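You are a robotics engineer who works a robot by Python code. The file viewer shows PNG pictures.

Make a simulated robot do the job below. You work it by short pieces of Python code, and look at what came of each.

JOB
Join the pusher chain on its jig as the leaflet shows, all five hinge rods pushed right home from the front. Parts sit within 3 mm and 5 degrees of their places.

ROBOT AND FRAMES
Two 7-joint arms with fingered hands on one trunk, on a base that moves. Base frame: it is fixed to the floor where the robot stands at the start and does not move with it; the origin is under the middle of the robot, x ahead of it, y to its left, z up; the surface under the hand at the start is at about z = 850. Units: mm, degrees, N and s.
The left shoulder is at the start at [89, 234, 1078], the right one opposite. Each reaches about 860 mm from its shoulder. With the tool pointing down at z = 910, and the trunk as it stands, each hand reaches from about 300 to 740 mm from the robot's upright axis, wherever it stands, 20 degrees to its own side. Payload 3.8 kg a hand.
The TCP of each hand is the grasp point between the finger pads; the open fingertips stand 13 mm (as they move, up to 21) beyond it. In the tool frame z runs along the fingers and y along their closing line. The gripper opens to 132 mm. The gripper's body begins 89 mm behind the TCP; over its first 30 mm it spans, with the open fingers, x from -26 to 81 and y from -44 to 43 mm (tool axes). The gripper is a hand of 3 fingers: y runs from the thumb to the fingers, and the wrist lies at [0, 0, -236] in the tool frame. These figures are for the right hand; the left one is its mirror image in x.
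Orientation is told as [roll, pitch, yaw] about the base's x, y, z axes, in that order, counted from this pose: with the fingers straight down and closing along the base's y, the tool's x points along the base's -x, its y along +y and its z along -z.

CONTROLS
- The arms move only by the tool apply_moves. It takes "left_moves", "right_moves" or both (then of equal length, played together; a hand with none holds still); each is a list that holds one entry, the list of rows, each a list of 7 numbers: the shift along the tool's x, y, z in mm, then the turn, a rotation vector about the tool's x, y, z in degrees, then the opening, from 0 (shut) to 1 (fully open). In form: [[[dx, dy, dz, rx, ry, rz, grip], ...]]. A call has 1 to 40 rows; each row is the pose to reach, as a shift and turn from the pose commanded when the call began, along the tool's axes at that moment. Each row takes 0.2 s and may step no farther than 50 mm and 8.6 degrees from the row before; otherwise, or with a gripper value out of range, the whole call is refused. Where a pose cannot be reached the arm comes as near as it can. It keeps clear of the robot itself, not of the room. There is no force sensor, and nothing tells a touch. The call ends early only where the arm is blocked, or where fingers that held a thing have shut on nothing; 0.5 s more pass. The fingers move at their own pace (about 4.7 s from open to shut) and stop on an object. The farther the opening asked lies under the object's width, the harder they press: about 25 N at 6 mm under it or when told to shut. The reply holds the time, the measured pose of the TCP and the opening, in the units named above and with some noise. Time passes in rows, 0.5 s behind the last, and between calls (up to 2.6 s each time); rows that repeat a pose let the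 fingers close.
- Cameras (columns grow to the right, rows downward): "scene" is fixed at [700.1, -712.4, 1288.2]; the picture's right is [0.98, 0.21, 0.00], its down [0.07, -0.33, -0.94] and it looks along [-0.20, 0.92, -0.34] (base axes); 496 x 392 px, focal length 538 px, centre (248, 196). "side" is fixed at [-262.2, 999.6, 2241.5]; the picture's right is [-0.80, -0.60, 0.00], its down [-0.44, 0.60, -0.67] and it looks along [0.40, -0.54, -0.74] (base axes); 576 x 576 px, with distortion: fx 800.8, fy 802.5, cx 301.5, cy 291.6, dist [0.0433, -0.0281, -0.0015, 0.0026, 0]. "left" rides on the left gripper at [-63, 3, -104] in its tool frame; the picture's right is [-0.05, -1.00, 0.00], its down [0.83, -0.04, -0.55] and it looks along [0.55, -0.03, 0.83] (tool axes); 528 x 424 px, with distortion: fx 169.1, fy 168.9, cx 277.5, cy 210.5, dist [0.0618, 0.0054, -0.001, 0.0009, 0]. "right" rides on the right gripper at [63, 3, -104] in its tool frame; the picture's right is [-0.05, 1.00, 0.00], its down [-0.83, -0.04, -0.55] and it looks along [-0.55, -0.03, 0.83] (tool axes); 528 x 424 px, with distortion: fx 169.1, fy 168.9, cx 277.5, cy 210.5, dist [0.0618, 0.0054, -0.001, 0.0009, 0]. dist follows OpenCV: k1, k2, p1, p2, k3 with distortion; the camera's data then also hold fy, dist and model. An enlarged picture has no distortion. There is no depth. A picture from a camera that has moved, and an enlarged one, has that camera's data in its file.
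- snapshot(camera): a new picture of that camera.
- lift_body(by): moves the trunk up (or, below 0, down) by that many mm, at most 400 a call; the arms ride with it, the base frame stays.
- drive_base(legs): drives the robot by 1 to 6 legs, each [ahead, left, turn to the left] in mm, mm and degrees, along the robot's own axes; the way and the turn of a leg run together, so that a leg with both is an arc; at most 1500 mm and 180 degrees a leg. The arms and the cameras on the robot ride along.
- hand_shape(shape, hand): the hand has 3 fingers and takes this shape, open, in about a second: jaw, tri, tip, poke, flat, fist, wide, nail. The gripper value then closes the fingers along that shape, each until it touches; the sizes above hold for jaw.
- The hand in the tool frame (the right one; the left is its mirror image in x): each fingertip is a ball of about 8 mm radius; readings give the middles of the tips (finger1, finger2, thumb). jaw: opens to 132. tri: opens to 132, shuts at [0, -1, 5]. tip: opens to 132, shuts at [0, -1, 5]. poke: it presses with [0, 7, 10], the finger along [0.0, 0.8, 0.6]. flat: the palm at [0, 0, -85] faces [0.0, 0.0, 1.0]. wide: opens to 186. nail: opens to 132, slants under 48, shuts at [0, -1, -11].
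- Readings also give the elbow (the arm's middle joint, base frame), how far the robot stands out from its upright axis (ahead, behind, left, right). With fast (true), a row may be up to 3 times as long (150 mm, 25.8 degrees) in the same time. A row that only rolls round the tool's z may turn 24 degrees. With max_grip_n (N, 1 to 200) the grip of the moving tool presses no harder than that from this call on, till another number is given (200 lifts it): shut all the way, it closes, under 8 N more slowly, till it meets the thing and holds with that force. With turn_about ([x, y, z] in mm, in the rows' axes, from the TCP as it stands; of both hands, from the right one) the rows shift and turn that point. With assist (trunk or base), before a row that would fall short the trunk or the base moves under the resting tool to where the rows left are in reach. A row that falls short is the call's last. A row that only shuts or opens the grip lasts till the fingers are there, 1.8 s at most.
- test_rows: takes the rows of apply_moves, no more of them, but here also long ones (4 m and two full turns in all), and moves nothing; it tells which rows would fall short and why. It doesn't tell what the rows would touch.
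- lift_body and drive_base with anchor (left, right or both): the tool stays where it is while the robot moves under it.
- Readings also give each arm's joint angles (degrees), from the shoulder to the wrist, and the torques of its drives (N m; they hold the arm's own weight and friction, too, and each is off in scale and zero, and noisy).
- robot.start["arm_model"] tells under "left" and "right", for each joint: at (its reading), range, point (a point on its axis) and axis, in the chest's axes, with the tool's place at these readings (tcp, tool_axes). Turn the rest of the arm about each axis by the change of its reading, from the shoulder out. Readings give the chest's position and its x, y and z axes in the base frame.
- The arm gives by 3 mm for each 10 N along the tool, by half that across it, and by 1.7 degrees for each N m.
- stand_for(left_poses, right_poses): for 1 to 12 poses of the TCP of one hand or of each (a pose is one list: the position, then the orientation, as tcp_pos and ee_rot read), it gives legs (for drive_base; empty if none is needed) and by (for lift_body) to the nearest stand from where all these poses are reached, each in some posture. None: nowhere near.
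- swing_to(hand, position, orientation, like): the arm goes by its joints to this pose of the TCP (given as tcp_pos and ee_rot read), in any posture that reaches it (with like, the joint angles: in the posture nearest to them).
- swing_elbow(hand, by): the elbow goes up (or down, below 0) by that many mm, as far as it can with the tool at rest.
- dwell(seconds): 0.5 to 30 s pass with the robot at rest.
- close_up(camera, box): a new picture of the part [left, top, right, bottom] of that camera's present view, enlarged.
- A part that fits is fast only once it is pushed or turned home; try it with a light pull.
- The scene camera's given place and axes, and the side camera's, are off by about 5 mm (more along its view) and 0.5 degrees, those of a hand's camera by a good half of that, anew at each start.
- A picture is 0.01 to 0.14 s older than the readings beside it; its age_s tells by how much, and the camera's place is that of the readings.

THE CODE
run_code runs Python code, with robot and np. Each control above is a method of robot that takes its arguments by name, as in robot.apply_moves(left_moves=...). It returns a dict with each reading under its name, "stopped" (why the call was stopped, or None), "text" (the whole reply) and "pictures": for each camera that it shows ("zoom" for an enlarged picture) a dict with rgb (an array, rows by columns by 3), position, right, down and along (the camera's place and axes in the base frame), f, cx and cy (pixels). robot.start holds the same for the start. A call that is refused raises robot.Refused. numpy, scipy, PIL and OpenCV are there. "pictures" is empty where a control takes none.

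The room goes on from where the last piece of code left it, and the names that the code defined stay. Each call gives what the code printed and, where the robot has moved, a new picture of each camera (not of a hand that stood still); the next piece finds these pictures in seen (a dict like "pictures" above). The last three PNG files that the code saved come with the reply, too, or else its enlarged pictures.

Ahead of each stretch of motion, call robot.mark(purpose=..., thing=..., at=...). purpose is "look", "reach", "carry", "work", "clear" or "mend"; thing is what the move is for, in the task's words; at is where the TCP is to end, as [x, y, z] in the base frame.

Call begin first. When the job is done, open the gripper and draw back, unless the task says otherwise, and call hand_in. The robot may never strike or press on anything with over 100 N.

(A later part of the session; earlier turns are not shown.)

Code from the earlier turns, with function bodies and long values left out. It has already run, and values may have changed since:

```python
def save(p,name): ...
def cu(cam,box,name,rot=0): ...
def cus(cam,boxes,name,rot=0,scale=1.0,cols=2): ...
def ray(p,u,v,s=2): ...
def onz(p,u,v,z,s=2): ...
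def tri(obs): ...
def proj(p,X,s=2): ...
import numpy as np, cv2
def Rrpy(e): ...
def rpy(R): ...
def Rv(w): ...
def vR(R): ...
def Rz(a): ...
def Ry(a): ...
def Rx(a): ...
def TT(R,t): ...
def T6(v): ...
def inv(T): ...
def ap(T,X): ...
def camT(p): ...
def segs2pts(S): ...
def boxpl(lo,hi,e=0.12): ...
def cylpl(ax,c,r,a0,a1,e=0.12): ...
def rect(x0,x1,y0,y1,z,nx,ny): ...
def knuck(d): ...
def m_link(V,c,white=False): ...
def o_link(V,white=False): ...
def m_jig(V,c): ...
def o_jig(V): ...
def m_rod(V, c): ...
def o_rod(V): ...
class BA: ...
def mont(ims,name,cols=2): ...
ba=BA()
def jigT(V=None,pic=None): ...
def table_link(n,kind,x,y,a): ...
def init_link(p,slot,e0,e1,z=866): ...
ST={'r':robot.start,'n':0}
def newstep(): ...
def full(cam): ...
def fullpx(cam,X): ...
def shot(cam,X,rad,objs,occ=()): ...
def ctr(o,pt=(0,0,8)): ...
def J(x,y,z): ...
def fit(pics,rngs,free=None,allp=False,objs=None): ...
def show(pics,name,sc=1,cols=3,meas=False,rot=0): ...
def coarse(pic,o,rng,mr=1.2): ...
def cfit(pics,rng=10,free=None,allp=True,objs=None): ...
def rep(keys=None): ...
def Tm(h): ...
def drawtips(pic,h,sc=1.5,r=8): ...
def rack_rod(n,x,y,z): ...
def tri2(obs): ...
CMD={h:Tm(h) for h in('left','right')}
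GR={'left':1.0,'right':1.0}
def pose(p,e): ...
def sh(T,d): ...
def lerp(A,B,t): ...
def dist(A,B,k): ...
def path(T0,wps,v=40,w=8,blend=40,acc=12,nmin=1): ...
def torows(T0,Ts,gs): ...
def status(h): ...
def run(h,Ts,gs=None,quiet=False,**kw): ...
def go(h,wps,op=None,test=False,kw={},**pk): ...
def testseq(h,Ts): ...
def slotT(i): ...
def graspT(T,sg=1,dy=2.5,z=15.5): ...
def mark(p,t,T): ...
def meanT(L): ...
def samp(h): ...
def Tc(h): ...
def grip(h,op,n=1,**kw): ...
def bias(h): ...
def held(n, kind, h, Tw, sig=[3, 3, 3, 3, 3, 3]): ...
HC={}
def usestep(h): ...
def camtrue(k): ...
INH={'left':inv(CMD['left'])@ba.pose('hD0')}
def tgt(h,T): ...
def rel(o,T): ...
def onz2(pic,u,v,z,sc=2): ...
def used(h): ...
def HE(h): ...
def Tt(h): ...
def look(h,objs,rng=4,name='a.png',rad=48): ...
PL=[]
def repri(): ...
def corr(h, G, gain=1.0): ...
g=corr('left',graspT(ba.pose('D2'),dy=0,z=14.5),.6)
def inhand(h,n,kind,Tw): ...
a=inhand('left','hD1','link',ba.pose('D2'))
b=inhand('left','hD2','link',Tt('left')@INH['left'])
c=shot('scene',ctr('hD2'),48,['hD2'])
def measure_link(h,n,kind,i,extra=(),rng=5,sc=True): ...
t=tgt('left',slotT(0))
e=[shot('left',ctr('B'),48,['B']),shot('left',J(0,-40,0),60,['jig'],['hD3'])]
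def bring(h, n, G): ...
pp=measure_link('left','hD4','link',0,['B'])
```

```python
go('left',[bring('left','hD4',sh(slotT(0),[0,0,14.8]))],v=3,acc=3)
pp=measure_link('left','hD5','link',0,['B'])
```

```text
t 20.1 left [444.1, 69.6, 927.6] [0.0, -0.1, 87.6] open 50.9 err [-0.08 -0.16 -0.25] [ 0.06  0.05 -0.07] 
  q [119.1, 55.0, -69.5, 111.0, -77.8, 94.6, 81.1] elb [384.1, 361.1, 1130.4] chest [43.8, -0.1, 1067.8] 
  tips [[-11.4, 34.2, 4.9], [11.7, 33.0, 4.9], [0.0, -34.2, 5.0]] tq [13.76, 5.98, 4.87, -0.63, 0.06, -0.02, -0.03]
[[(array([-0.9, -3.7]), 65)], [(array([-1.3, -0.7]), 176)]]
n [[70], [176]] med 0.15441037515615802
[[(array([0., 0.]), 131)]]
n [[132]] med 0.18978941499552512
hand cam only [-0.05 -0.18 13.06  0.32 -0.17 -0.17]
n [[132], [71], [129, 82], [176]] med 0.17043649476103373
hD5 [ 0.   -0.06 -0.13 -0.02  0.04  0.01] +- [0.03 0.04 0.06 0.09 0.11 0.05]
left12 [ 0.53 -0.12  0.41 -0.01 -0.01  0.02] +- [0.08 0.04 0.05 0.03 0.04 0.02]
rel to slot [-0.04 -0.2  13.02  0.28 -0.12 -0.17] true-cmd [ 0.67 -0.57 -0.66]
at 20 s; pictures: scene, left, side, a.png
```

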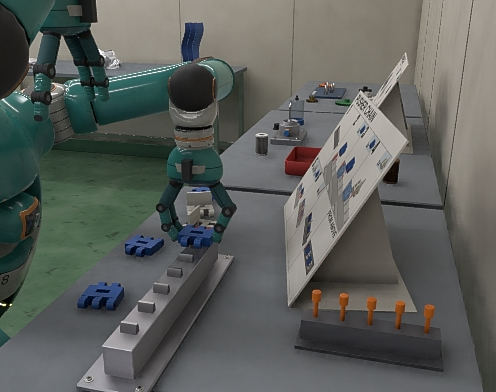

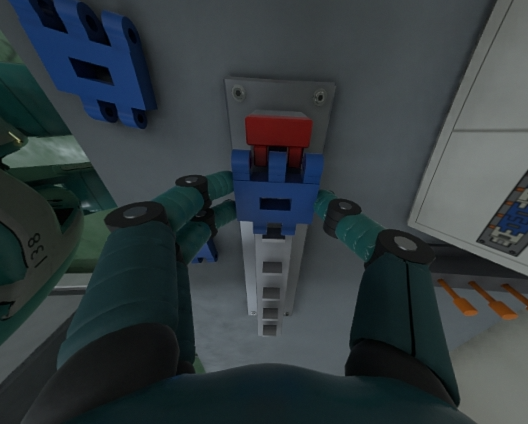

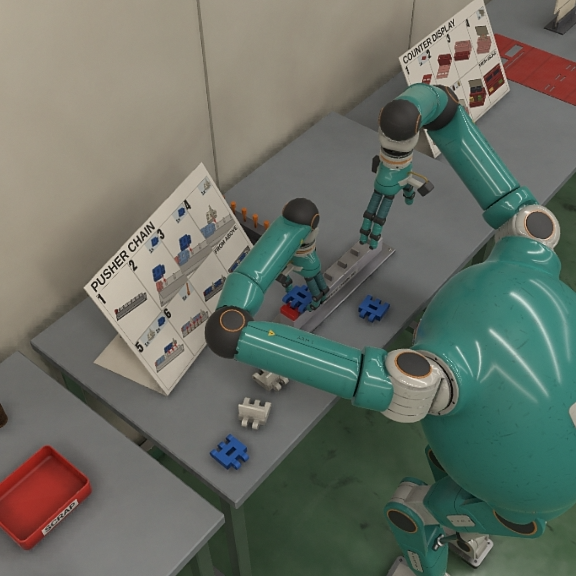

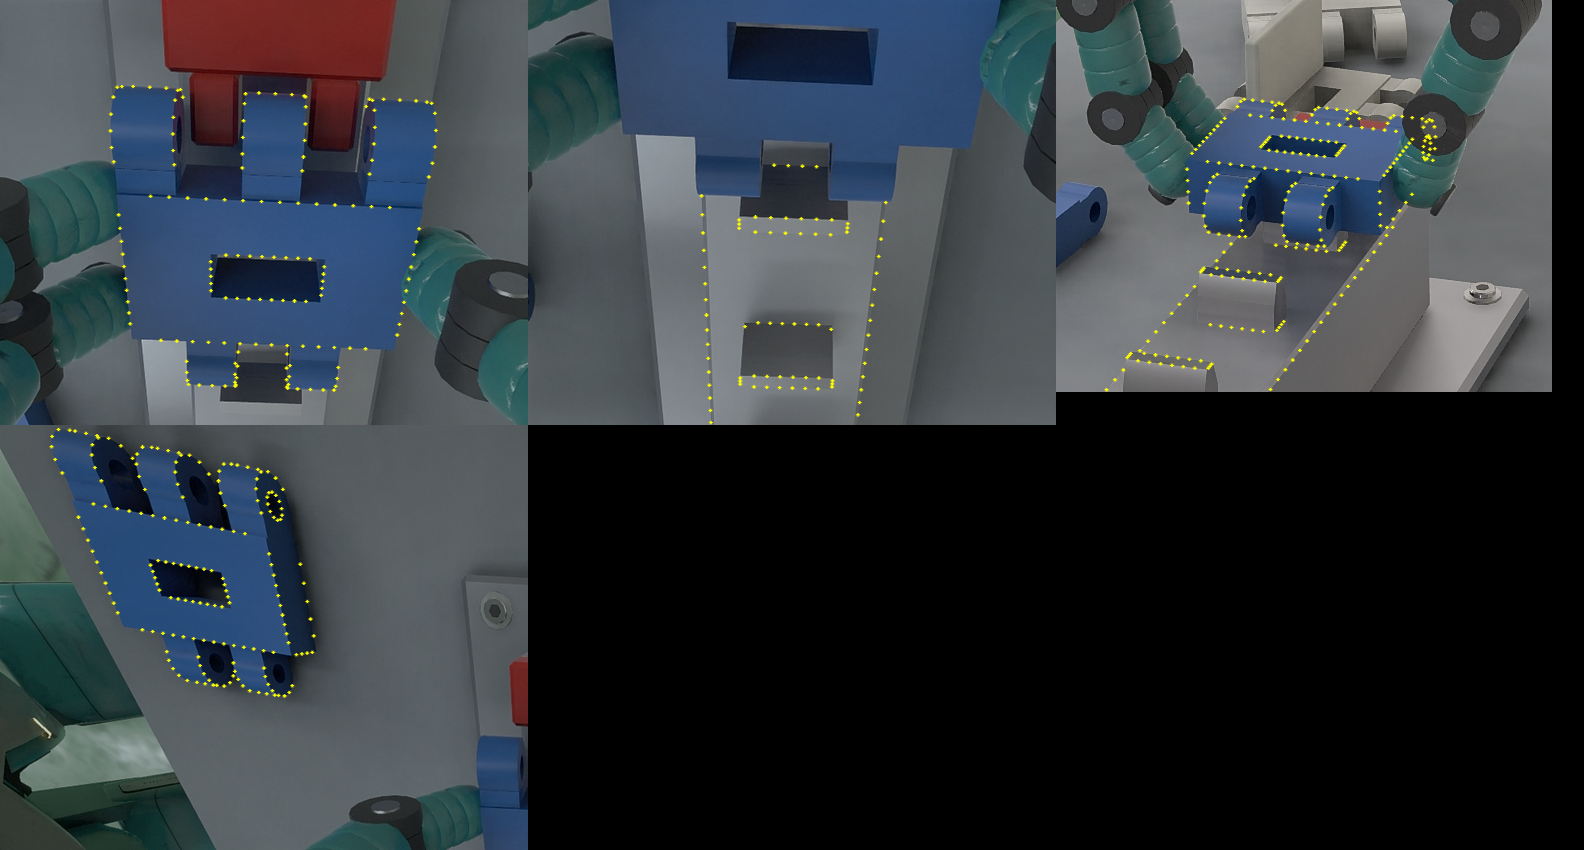

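```python
go('left',[sh(CMD['left'],[0,0.1,-13.3])],v=4,acc=3)
pp=measure_link('left','hD6','link',0,['B'])
```

```text
t 21.4 left [444.2, 69.8, 915.7] [0.0, 0.0, 87.6] open 50.9 err [ 0.02 -0.06  1.15] [ 0.06  0.15 -0.07] 
  q [117.8, 54.9, -70.1, 111.5, -79.3, 93.6, 81.3] elb [382.2, 360.2, 1127.6] chest [43.7, -0.2, 1067.8] 
  tips [[-11.4, 34.2, 4.9], [11.7, 33.0, 4.9], [0.0, -34.2, 5.0]] tq [13.58, 4.96, 4.64, -0.64, -0.04, -0.04, -0.03]
[[(array([-1.2,  0. ]), 88)], [(array([-1.7, -1. ]), 167)]]
n [[82], [168]] med 0.14701866333916974
[[(array([0., 0.]), 106)]]
n [[106]] med 0.18410199758460807
hand cam only [ 0.06  0.02  1.2   0.28 -0.25 -0.12]
n [[106], [82], [110, 81], [168]] med 0.1812900896381921
hD6 [ 0.02 -0.07 -0.12  0.01 -0.05  0.  ] +- [0.03 0.05 0.06 0.1  0.12 0.05]
left13 [ 1.   -0.8   1.26 -0.07 -0.03 -0.04] +- [0.08 0.04 0.05 0.03 0.04 0.02]
rel to slot [ 0.07 -0.1   1.03  0.24 -0.2  -0.15] true-cmd [ 0.68 -0.44  0.82]
at 21 s; pictures: scene, left, side, a.png
```

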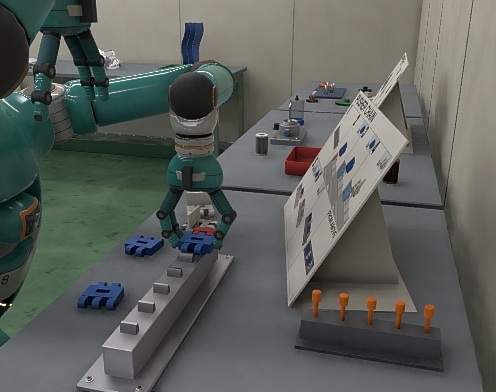

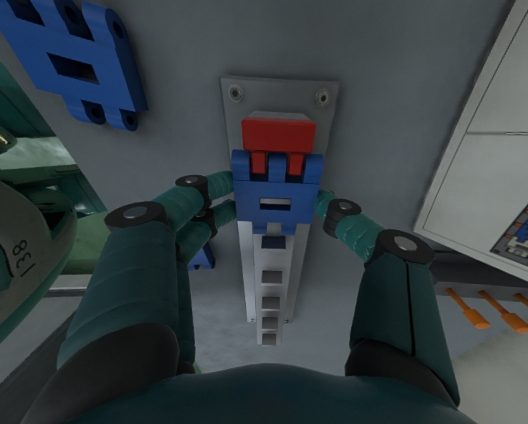

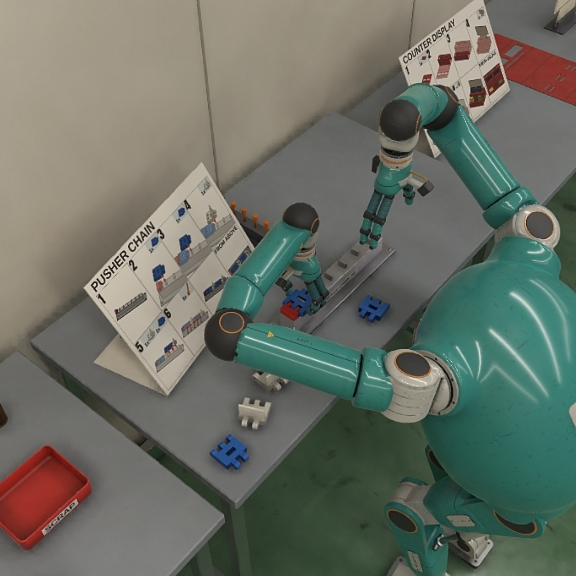

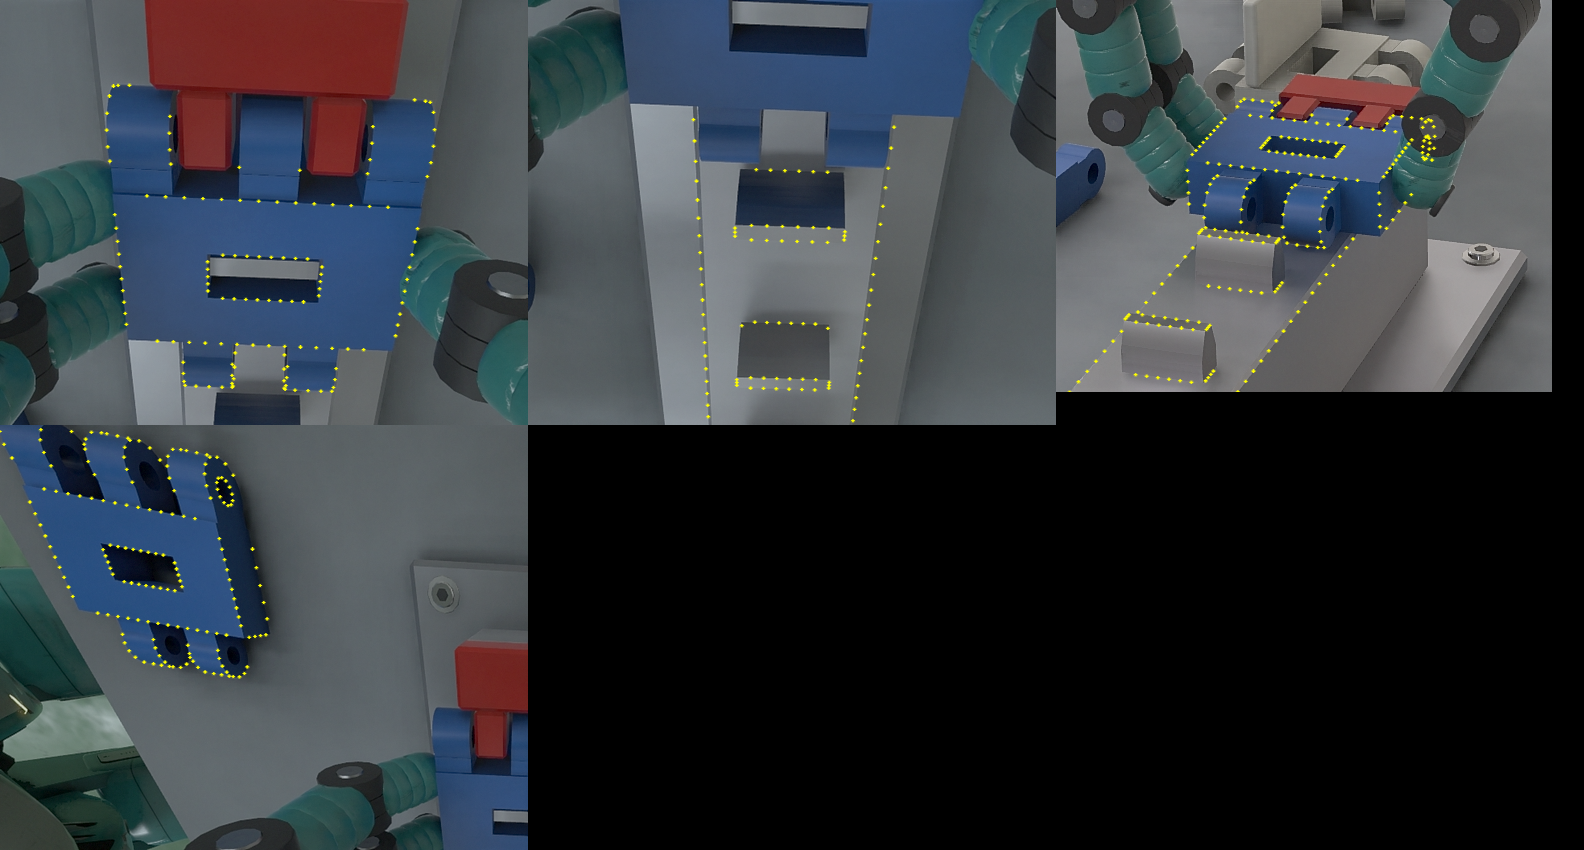

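```python
go('left',[sh(CMD['left'],[0,0,-1.8])],v=2,acc=3)
pp=measure_link('left','hD7','link',0,['B'])
show(pp[:1]+pp[2:3],'a.png')
```

```text
t 21.9 left [443.1, 70.0, 914.4] [-0.1, 0.0, 87.6] open 50.8 err [-1.08  0.14  1.65] [ 0.16  0.15 -0.07] 
  q [117.7, 54.9, -70.1, 111.7, -79.4, 93.5, 81.4] elb [382.6, 363.8, 1128.4] chest [43.7, -0.2, 1067.8] 
  tips [[-12.3, 33.1, 4.5], [11.7, 33.0, 4.9], [0.0, -34.2, 5.0]] tq [12.07, 4.0, 3.81, -0.63, -0.03, -0.13, -0.08]
[[(array([-1.6, -0.7]), 82)], [(array([-2. , -1.3]), 166)]]
n [[81], [166]] med 0.17298268801548314
[[(array([0.2, 0. ]), 106)]]
n [[106]] med 0.22939940937668626
hand cam only [-0.32 -0.15  0.45  0.07 -0.14 -0.09]
n [[106], [81], [108, 84], [166]] med 0.19616072318828578
hD7 [ 0.13  0.08  0.32 -0.22  0.12 -0.  ] +- [0.03 0.05 0.06 0.1  0.13 0.05]
left14 [ 1.12 -1.73  0.15 -0.02 -0.   -0.06] +- [0.08 0.04 0.05 0.03 0.04 0.02]
rel to slot [-0.33 -0.16  0.45  0.01 -0.14 -0.1 ] true-cmd [ 0.01 -0.49  1.7 ]
at 22 s; pictures: scene, side, a.png
```

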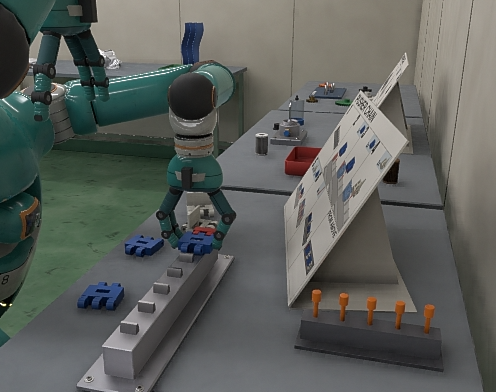

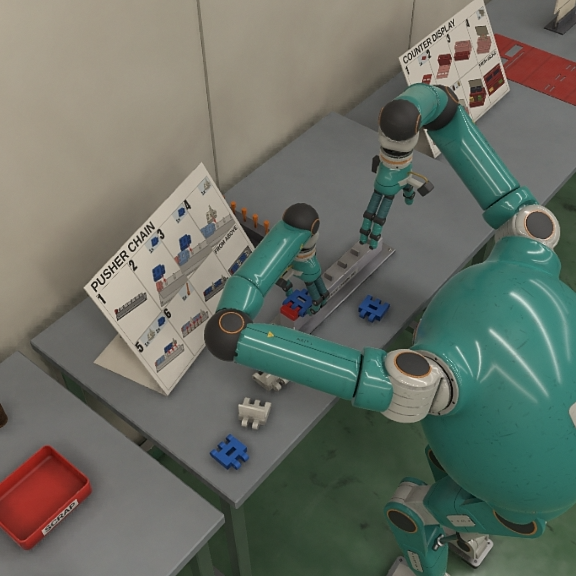

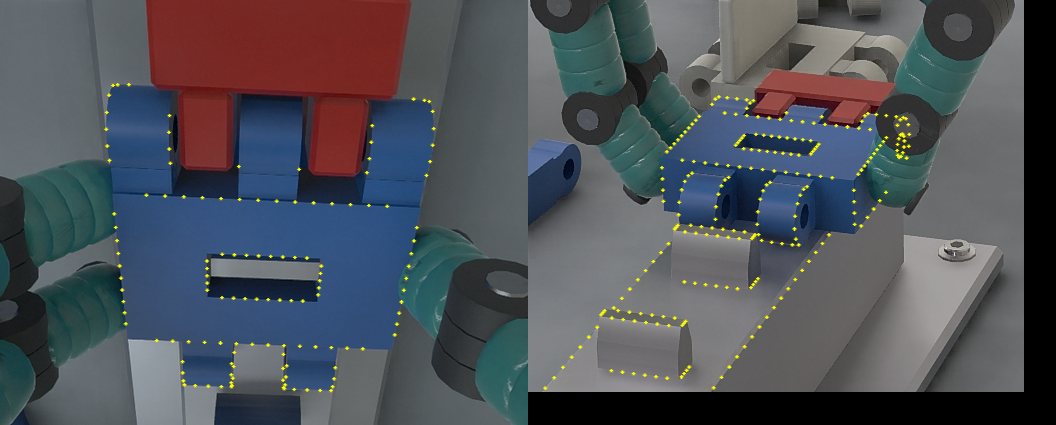

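```python
def slotT(i,V=None): return jigT(V)@TT(np.eye(3),[0,(2.5-i)*50,0.42])
def placed(i,kind):
    n='P%d'%i;ba.par(n,[0]*6,[.5,.5,.3,.5,.5,1])
    ba.obj[n]=dict(kind=kind,pose=lambda V,pic:slotT(i,V)@T6(V[n]),deps=lambda pic:[n,'jig']);PL.append(n)
mark('clear','blue chain link',sh(CMD['left'],[0,0,45]))
run('left',[sh(CMD['left'],[0,0,0])],[72/132])
placed(0,'link')
g=graspT(ba.pose('C'),dy=0,z=14.5)
mark('reach','blue chain link',g)
go('left',[sh(CMD['left'],[0,0,50]),sh(g,[0,0,85]),g],acc=8,blend=30)
ps=look('left',['C'],name=None)
print('off',(inv(g)@Tt('left'))[:3,3])
q=[shot('scene',ctr('P0'),48,['P0'],['jig']),shot('side',ctr('P0'),48,['P0'],['jig'])]
fit(q,[1,.6],['P0']);rep(['P0']);show(ps+q,'a.png')
```

```text
t 23.2 left [444.1, 69.9, 913.2] [0.0, 0.0, 87.6] open 70.8 err [-0.08  0.04  0.45] [ 0.06  0.15 -0.07] 
  q [117.6, 54.8, -70.2, 111.7, -79.5, 93.4, 81.4] elb [382.6, 363.8, 1128.4] chest [43.7, -0.2, 1067.8] 
  tips [[-12.0, 44.0, 5.3], [12.1, 44.5, 5.3], [0.0, -44.5, 4.7]] tq [13.72, 5.52, 4.63, -0.88, 0.06, -0.01, -0.07]
t 27.6 left [342.1, 433.9, 865.0] [-0.1, 0.0, -4.2] open 71.4 err [-1.47 -0.15  0.47] [ 0.1  -0.   -0.09] 
  q [91.5, 124.0, -74.3, 128.4, -75.7, 71.9, -67.3] elb [74.8, 538.2, 1184.8] chest [41.9, 0.0, 1068.3] 
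  tips [[-12.0, 44.0, 5.3], [12.1, 44.5, 5.3], [0.0, -44.5, 4.7]] tq [3.18, 7.98, 3.87, -0.84, -0.05, 0.04, 0.01]
[[(array([0.8, 0.4]), 144)]]
n [[144]] med 0.20412720658681272
left16 [ 0.06  0.78  0.89 -0.02  0.05 -0.04] +- [0.05 0.02 0.09 0.11 0.1  0.05]
true-cmd [-1.73  0.44 -0.07] [-0.02 -0.04  0.03]
off [1.76 0.31 0.07]
n [[150], [147]] med 0.2754811541032682
P0 [-0.26 -0.21  0.1   0.02  0.02 -0.17] +- [0.03 0.04 0.03 0.08 0.09 0.06]
at 28 s; pictures: scene, left, side, a.png
```

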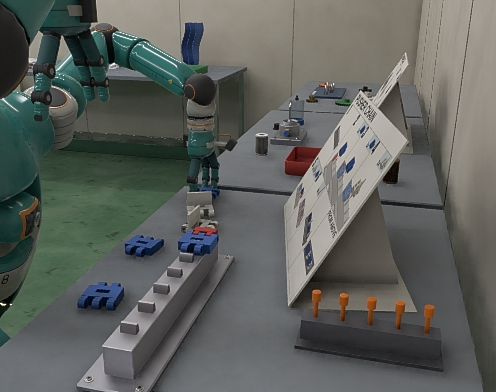

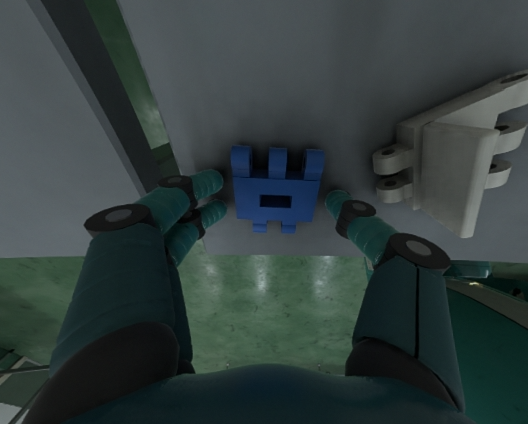

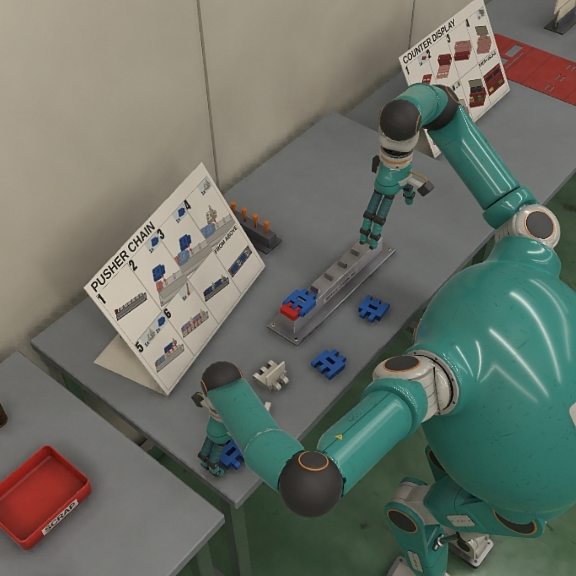

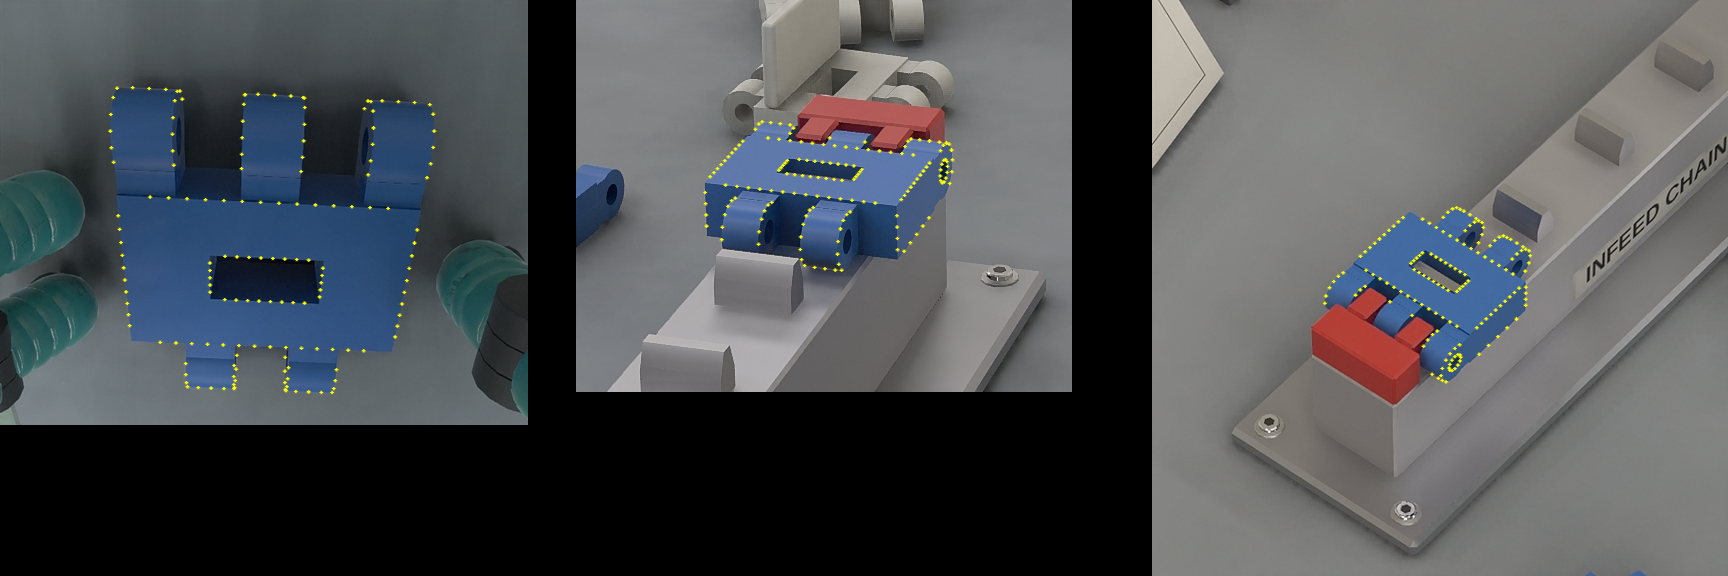

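```python
def take(h,o,n,sg=1):
    g=graspT(ba.pose(o),sg,dy=0,z=14.5);d=g[:3,3]-Tt(h)[:3,3]
    T=sh(CMD[h],d) if np.linalg.norm(d)>1 else CMD[h]
    run(h,[T,T,T] if np.linalg.norm(d)>1 else [T,T],[0]*3,max_grip_n=8)
    return inhand(h,n,ba.obj[o]['kind'],ba.pose(o))
a=take('left','C','hC0')
assert 49<ST['r']['left_opening']<54
t=tgt('left',slotT(1))
mark('carry','blue chain link',t)
go('left',[sh(CMD['left'],[0,0,95]),sh(t,[0,0,55]),sh(t,[0,0,20])],v=36,acc=8,blend=30)
pp=measure_link('left','hC1','link',1,['B','P0'])
```

```text
t 28.6 left [344.7, 432.9, 865.0] [0.0, -0.1, -4.2] open 52.2 err [-0.6  -0.71  0.4 ] [-0.   -0.1  -0.09] 
  q [91.5, 123.5, -74.1, 128.2, -75.8, 72.1, -67.1] elb [75.7, 537.1, 1187.4] chest [41.9, 0.0, 1068.3] 
  tips [[-12.3, 34.6, 4.8], [12.0, 35.4, 4.6], [0.0, -34.9, 3.7]] tq [3.68, 9.2, 3.83, -1.1, 0.15, -0.01, -0.07]
[[(array([ 2.1, -0.2]), 127)]]
n [[127]] med 0.20018889020174122
hC0 in tool (link axes) [ -0.04  -0.46 -14.14] [ 0.02 -0.09 -0.19]
t 33.1 left [443.1, 18.6, 934.1] [0.1, 0.2, 87.8] open 51.0 err [-0.13 -0.95 -0.04] [-0.01  0.18  0.21] 
  q [122.1, 46.8, -70.5, 105.2, -77.6, 94.5, 84.3] elb [395.0, 314.1, 1140.2] chest [42.6, 0.3, 1066.8] 
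  tips [[-12.3, 34.6, 4.8], [11.5, 34.0, 5.8], [0.2, -34.1, 3.8]] tq [14.22, 6.35, 4.8, -0.86, 0.03, -0.05, -0.01]
[[(array([-1.4,  0.5]), 58)], [(array([-1.4,  0. ]), 48)], [(array([-1.4,  0.3]), 137)]]
n [[58], [48], [141]] med 0.22430860754417226
[[(array([0., 0.]), 129)]]
n [[130]] med 0.23549718184818413
hand cam only [ 0.78 -0.75 19.88 -0.77 -0.11 -0.24]
n [[130], [58], [124, 70], [48], [141]] med 0.27598703300382277
hC1 [-0.01 -0.18 -0.01 -0.63 -0.18 -0.08] +- [0.03 0.04 0.05 0.09 0.12 0.05]
left18 [-0.45 -2.25  0.71 -0.04 -0.1  -0.07] +- [0.03 0.03 0.05 0.04 0.03 0.02]
rel to slot [ 0.73 -0.82 19.85 -0.84 -0.17 -0.28] true-cmd [ 0.65 -0.64 -0.14]
at 33 s; pictures: scene, left, side, a.png
```

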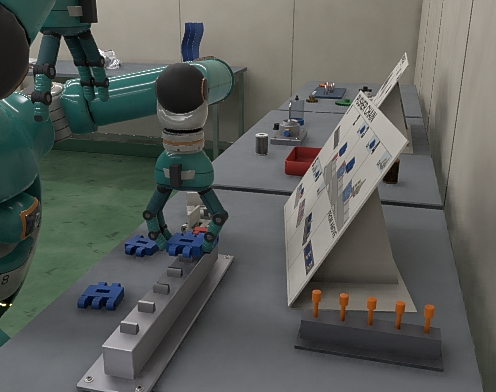

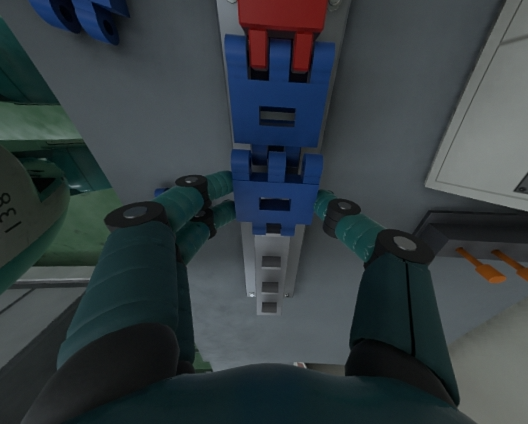

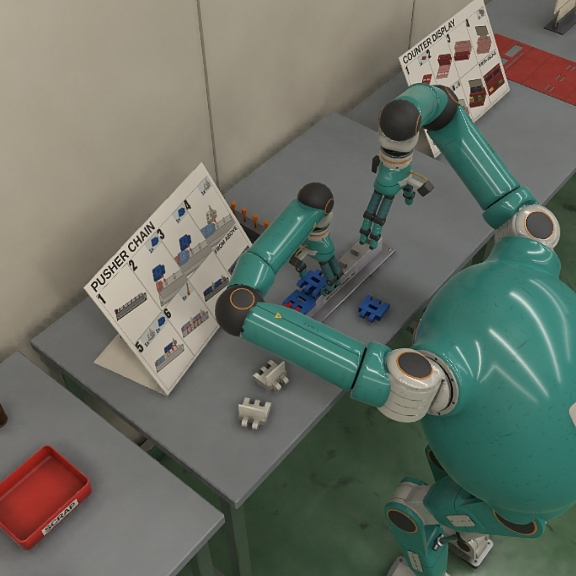

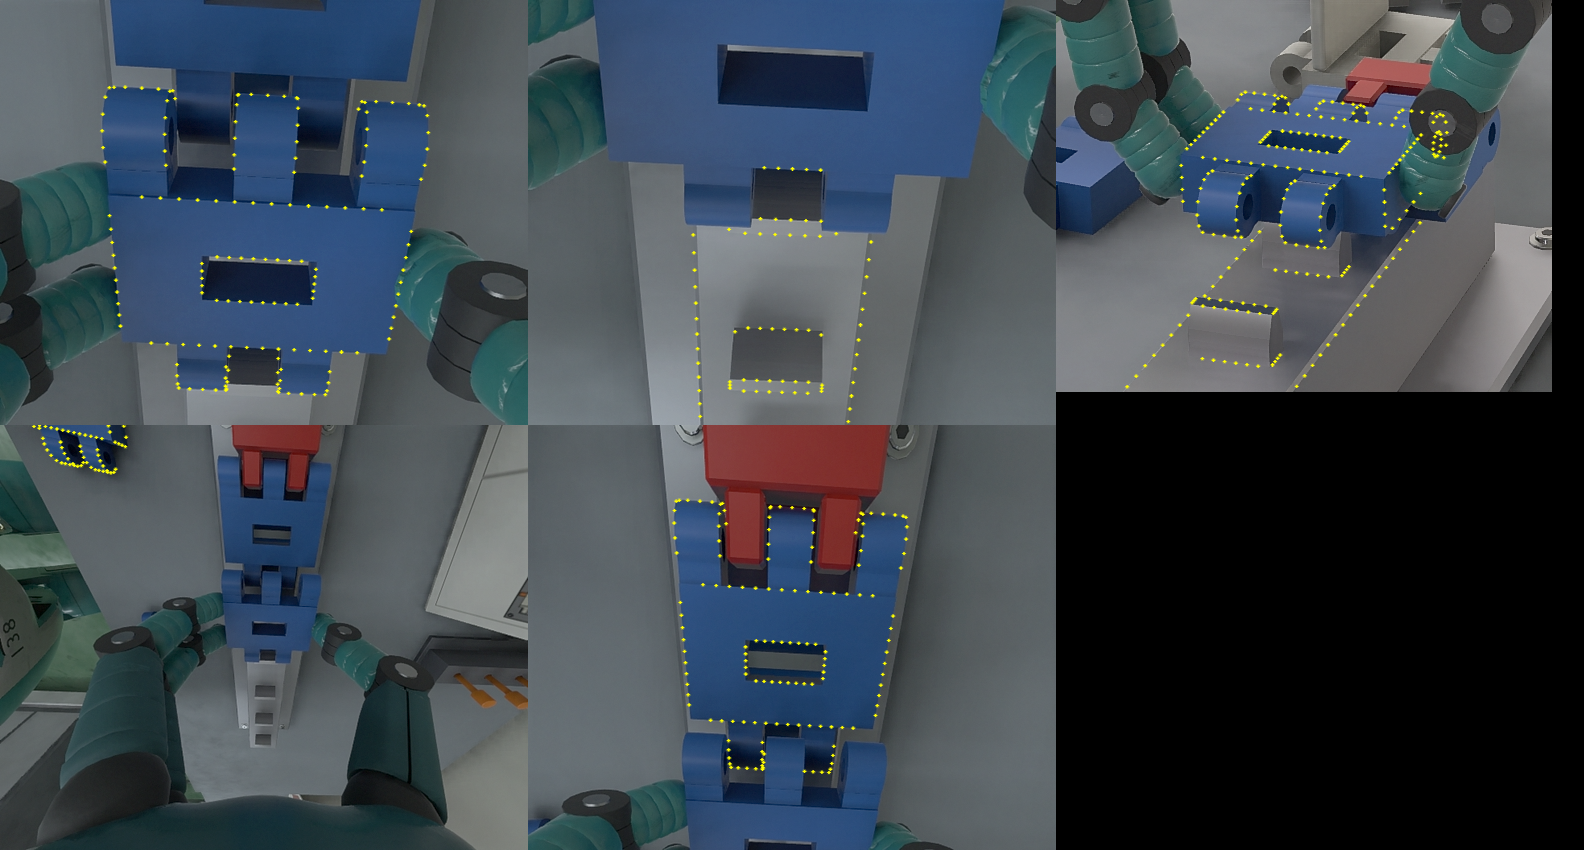

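```python
def aim(i,z,x=0,y=-.12): return slotT(i)@TT(np.eye(3),[x,y,z])
def setdown(h,n0,kind,i,extra,x=0):
    base=n0[:-1];j=int(n0[-1]);n=n0
    for z in (16.8,15.6,15):
        e=rel(n,aim(i,0,x))
        if abs(e[0])<.3 and abs(e[1])<1 and e[2]<18.5 and abs(e[5])<.6: break
        go(h,[bring(h,n,aim(i,min(z,e[2]),x))],v=3,acc=3,quiet=True);j+=1;n=base+str(j)
        measure_link(h,n,kind,i,extra)
    e=rel(n,aim(i,0,x))
    if abs(e[0])>.4 or abs(e[1])>1: print('NOT ALIGNED',n);return n
    T=sh(CMD[h],jigT()[:3,:3]@[-.6*e[0],-.7*e[1],0])
    go(h,[sh(T,[0,0,-2]),sh(T,[0,0,-e[2]-.8])],v=4,acc=3,blend=1);j+=1;n=base+str(j)
    measure_link(h,n,kind,i,extra);return n
n=setdown('left','hC1','link',1,['P0'],-.1)
```

```text
Traceback (most recent call last):
  File "code31", line 15, in <module>
    n=setdown('left','hC1','link',1,['P0'],-.1)
  File "code31", line 8, in setdown
    go(h,[bring(h,n,aim(i,min(z,e[2]),x))],v=3,acc=3,quiet=True);j+=1;n=base+str(j)
    ~~^^^^^^^^^^^^^^^^^^^^^^^^^^^^^^^^^^^^^^^^^^^^^^^^^^^^^^^^^^
  File "code13", line 44, in go
    Ts=path(CMD[h],wps,**pk);n=len(Ts)
TypeError: path() got an unexpected keyword argument 'quiet'
at 33 s; pictures: none, as the robot has not moved
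```

```python
def go(h,wps,op=None,test=False,quiet=False,kw={},**pk):
    Ts=path(CMD[h],wps,**pk);n=len(Ts)
    gs=[GR[h]]*n if op is None else list(GR[h]+(op/132-GR[h])*np.minimum(1,np.arange(1,n+1)/max(1,.8*n)))
    if test: print(n,'rows',robot.test_rows(**{h+'_moves':[torows(CMD[h],Ts[:40],gs[:40])]})['text']);return
    return run(h,Ts,gs,quiet,**kw)
n=setdown('left','hC1','link',1,['P0'],-.1)
```

```text
[[(array([-1.2, -0.5]), 73)], [(array([-1.1, -0.3]), 140)]]
n [[63], [138]] med 0.1907204995546367
[[(array([0., 0.]), 130)]]
n [[130]] med 0.21965702215677835
hand cam only [-0.3  -0.5  17.9  -0.12  0.08  0.12]
n [[128], [62], [128, 72], [138]] med 0.2200615009330819
hC2 [ 0.04  0.01  0.11 -0.13 -0.03  0.05] +- [0.03 0.04 0.05 0.09 0.13 0.05]
left19 [-0.42 -1.5  -1.81 -0.1   0.02 -0.04] +- [0.03 0.03 0.06 0.06 0.04 0.02]
rel to slot [-0.25 -0.52 17.9  -0.3   0.05  0.17] true-cmd [ 0.42 -0.98  0.83]
t 35.0 left [442.0, 19.2, 913.9] [0.4, -0.3, 88.1] open 51.0 err [-0.56 -1.14  1.49] [-0.15  0.52  0.19] 
  q [120.6, 46.1, -71.8, 105.9, -79.5, 93.4, 85.2] elb [399.1, 312.5, 1130.7] chest [42.5, 0.3, 1066.9] 
  tips [[-12.3, 34.6, 4.8], [11.5, 34.0, 5.8], [0.2, -34.1, 3.8]] tq [13.3, 4.23, 4.18, -0.79, 0.05, -0.13, -0.03]
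[[(array([-1.4,  0.2]), 82)], [(array([-1.3,  0. ]), 144)]]
n [[79], [149]] med 0.22076925979109152
[[(array([0., 0.]), 106)]]
n [[109]] med 0.24644408563762335
hand cam only [-0.31 -0.08 -0.08 -0.04 -0.06  0.06]
n [[108], [77], [120, 71], [148]] med 0.24990280100468024
hC3 [ 0.04  0.11  0.2   0.38 -0.02 -0.07] +- [0.04 0.05 0.05 0.09 0.13 0.05]
left20 [ 1.21 -2.1   0.98 -0.05  0.    0.05] +- [0.03 0.02 0.05 0.07 0.04 0.02]
rel to slot [-0.35 -0.01  0.03  0.07  0.02  0.04] true-cmd [ 0.15 -0.87  1.46]
at 35 s; pictures: scene, left, side, a.png
```

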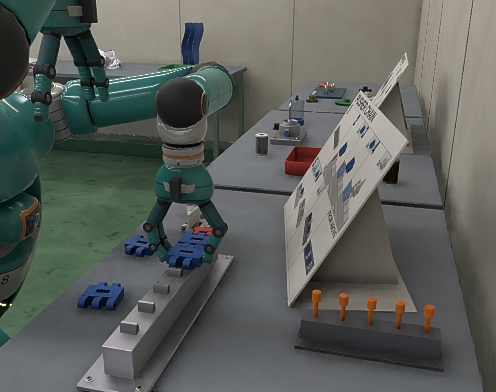

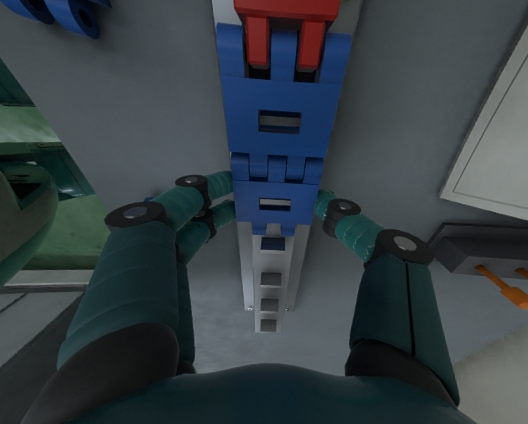

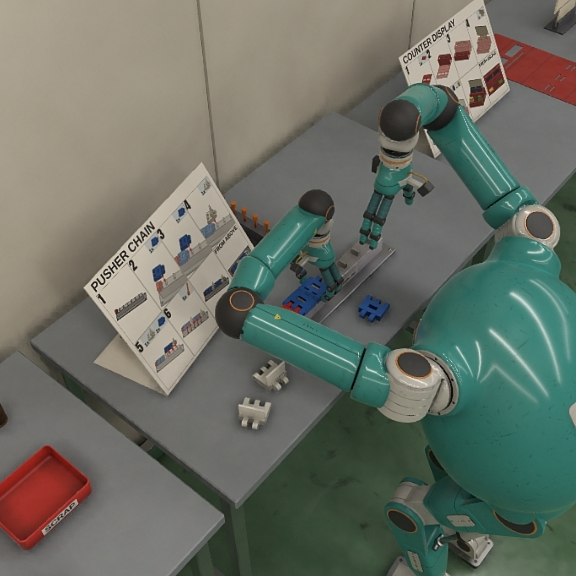

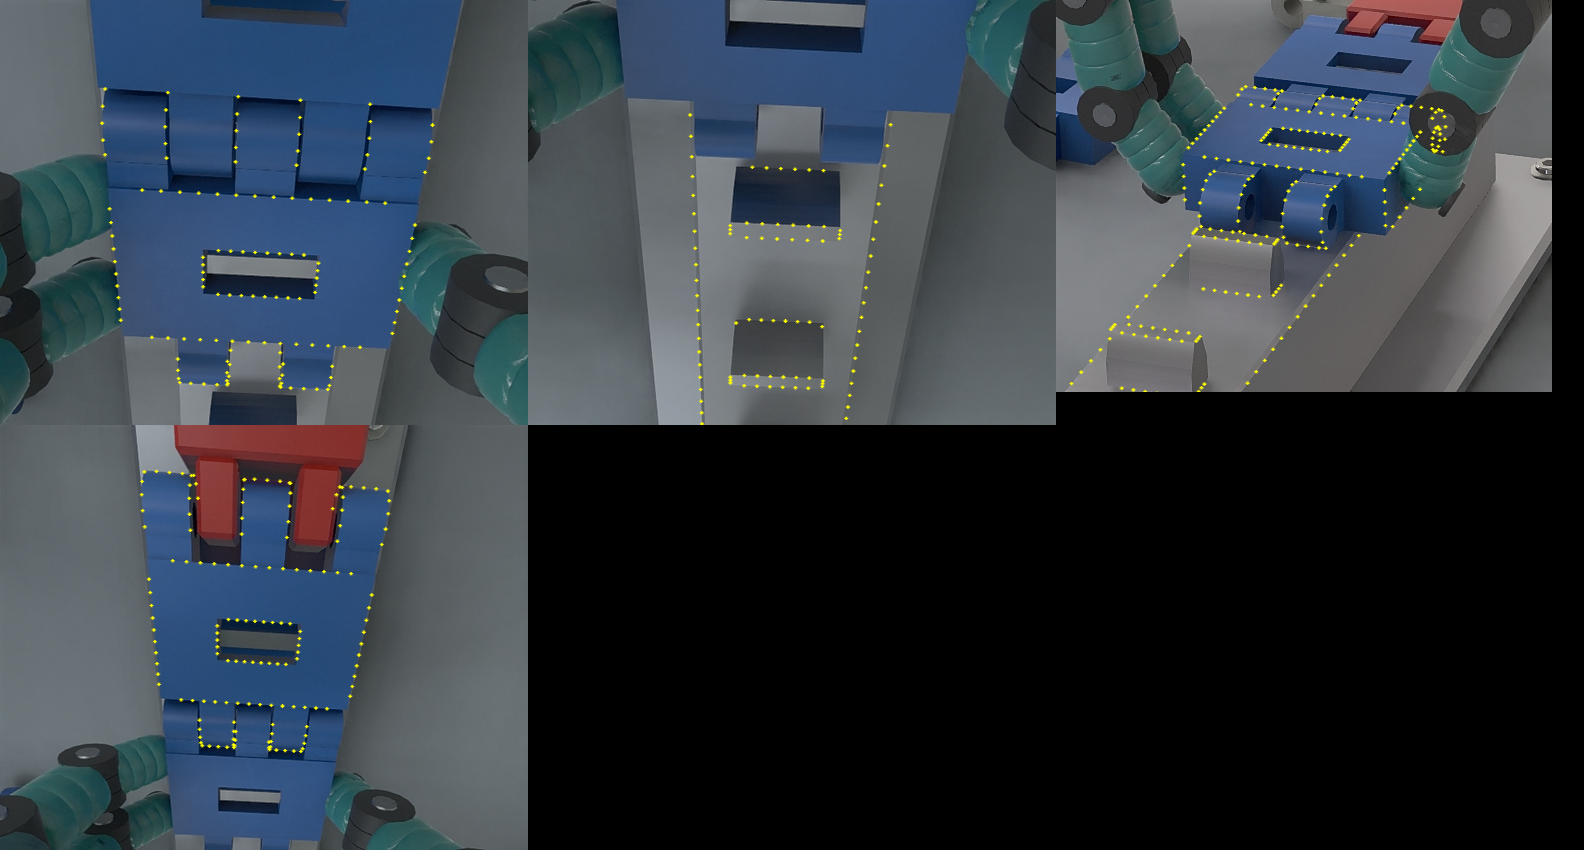

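```python
def release(h,i,kind,thing):
    mark('clear',thing,sh(CMD[h],[0,0,50]))
    run(h,[sh(CMD[h],[0,0,.5])],[72/132],quiet=True);placed(i,kind)
def checkchain(cams=('scene','side'),objs=None):
    q=[]
    for o in (objs or PL[-2:]): q+=[shot(c,ctr(o),48,[o],['jig']+[x for x in PL if x!=o]) for c in cams]
    fit(q,[1,.6],objs or PL[-2:]);rep(objs or PL[-2:]);return q
release('left',1,'link','blue chain link')
repri();ba.solve(it=2)
g=graspT(ba.pose('W2'),dy=0,z=14.5)
mark('reach','white pusher link',g)
g1=sh(g,[1,0.3,0])
go('left',[sh(CMD['left'],[0,0,50]),sh(g1,[0,0,88]),g1],acc=8,blend=30)
ps=look('left',['W2'],name=None)
print('off',(inv(g)@Tt('left'))[:3,3])
q=checkchain(('scene',));show(ps+q,'a.png')
```

```text
t 42.2 left [367.0, 335.5, 863.6] [0.1, -0.2, -67.8] open 71.2 err [ 0.26 -0.59 -0.94] [-0.1  -0.2   0.09] 
  q [81.0, 108.2, -52.7, 133.8, -78.5, 78.9, -107.7] elb [153.2, 540.4, 1149.4] chest [42.6, 0.3, 1066.6] 
  tips [[-11.6, 43.4, 5.0], [12.0, 43.9, 5.2], [0.5, -44.9, 4.2]] tq [5.08, 11.72, 3.68, -0.77, -0.12, -0.04, -0.06]
[[(array([ 0.6, -0.3]), 105)]]
n [[105]] med 0.20822154067635643
left22 [-0.17  0.68 -1.36  0.    0.01 -0.05] +- [0.05 0.03 0.1  0.11 0.11 0.07]
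true-cmd [-1.1  -0.98  0.18] [-0.07 -0.11 -0.01]
off [-0.59 -0.35 -0.18]
n [[126], [158]] med 0.23843811053034103
P0 [-0.35 -0.15  0.04  0.03 -0.   -0.13] +- [0.14 0.36 0.17 0.11 0.11 0.12]
P1 [-0.36 -0.04  0.04  0.11  0.03  0.04] +- [0.14 0.34 0.18 0.1  0.1  0.08]
at 42 s; pictures: scene, left, side, a.png
```

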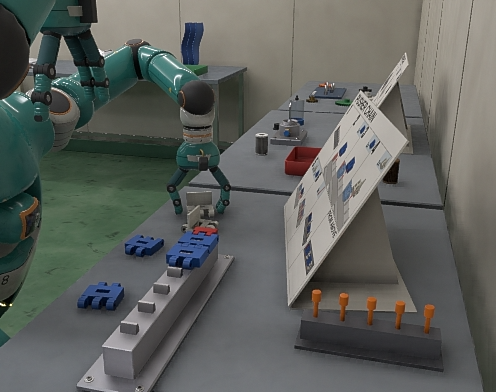

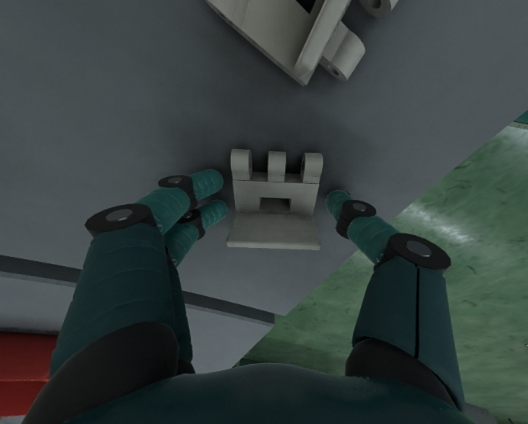

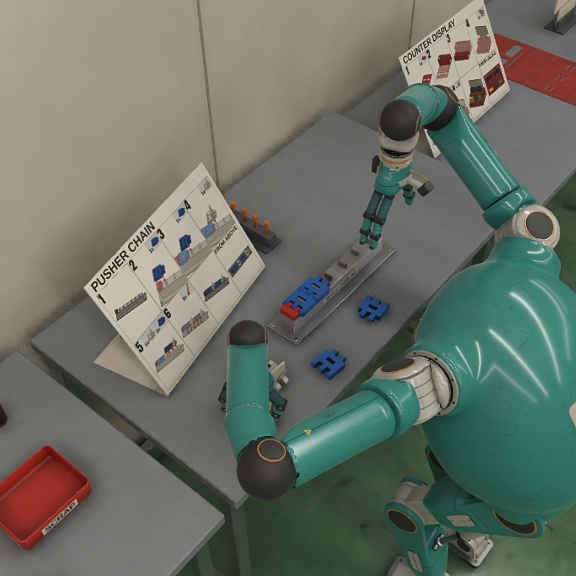

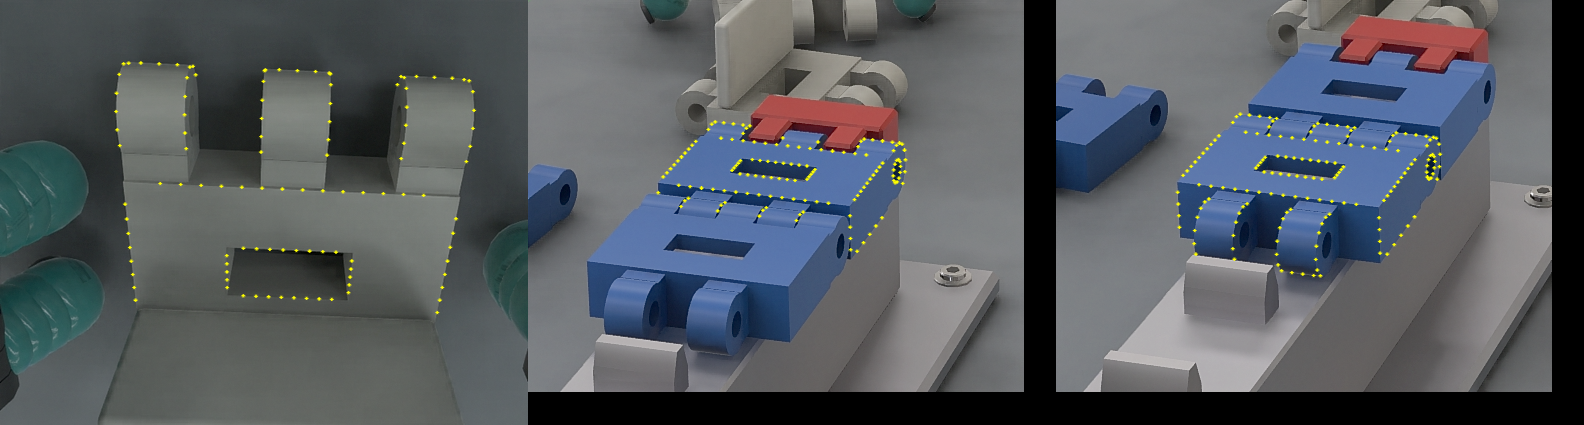

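```python
a=take('left','W2','hW0')
assert 49<ST['r']['left_opening']<54
t=tgt('left',slotT(2))
mark('carry','white pusher link',t)
t=sh(t,[-.5,.7,0])
go('left',[sh(CMD['left'],[0,0,95]),sh(t,[0,0,55]),sh(t,[0,0,19])],v=36,acc=8,blend=30)
pp=measure_link('left','hW1','wlink',2,['P1'])
```

```text
t 43.9 left [366.8, 335.7, 863.6] [0.1, -0.1, -67.8] open 51.5 err [ 0.06 -0.39 -0.94] [-0.1  -0.1   0.09] 
  q [81.0, 108.3, -52.7, 133.9, -78.5, 78.9, -107.7] elb [154.1, 544.6, 1150.8] chest [42.6, 0.3, 1066.5] 
  tips [[-11.5, 34.8, 5.0], [11.5, 33.6, 5.1], [-0.1, -33.6, 4.3]] tq [5.54, 10.53, 3.85, -1.01, 0.05, -0.04, -0.04]
[[(array([0.5, 0. ]), 92)]]
n [[92]] med 0.16480153324591076
hW0 in tool (link axes) [ -0.46  -0.26 -13.77] [-0.11 -0.36  0.08]
t 49.7 left [439.2, -29.6, 931.3] [0.5, 0.0, 87.4] open 51.6 err [-0.81  0.3  -1.39] [-0.14  0.11  0.17] 
  q [124.6, 38.4, -72.2, 98.8, -77.7, 93.9, 86.0] elb [406.0, 265.4, 1139.9] chest [41.7, -0.3, 1067.6] 
  tips [[-11.5, 34.8, 5.0], [11.5, 33.6, 5.1], [-0.1, -33.6, 4.3]] tq [14.55, 5.74, 4.84, -0.75, -0.01, -0.02, -0.06]
[[(array([ 1. , -1.2]), 43)], [(array([ 0.5, -0.3]), 134)]]
n [[44], [134]] med 0.2264457300821797
[[(array([0.2, 0.2]), 92)]]
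n [[91]] med 0.2195293135153707
hand cam only [-1.58  0.65 18.99  0.04  0.28 -0.14]
n [[91], [41], [71, 70], [135]] med 0.2244675329539679
hW1 [ 0.18  0.   -0.27  0.45  0.16 -0.03] +- [0.05 0.07 0.07 0.17 0.17 0.06]
left24 [-0.05  1.36 -1.21 -0.02  0.05  0.08] +- [0.03 0.04 0.07 0.07 0.04 0.02]
rel to slot [-1.62  0.65 18.69  0.4   0.26 -0.22] true-cmd [-1.21  0.05 -0.13]
at 50 s; pictures: scene, left, side, a.png
```

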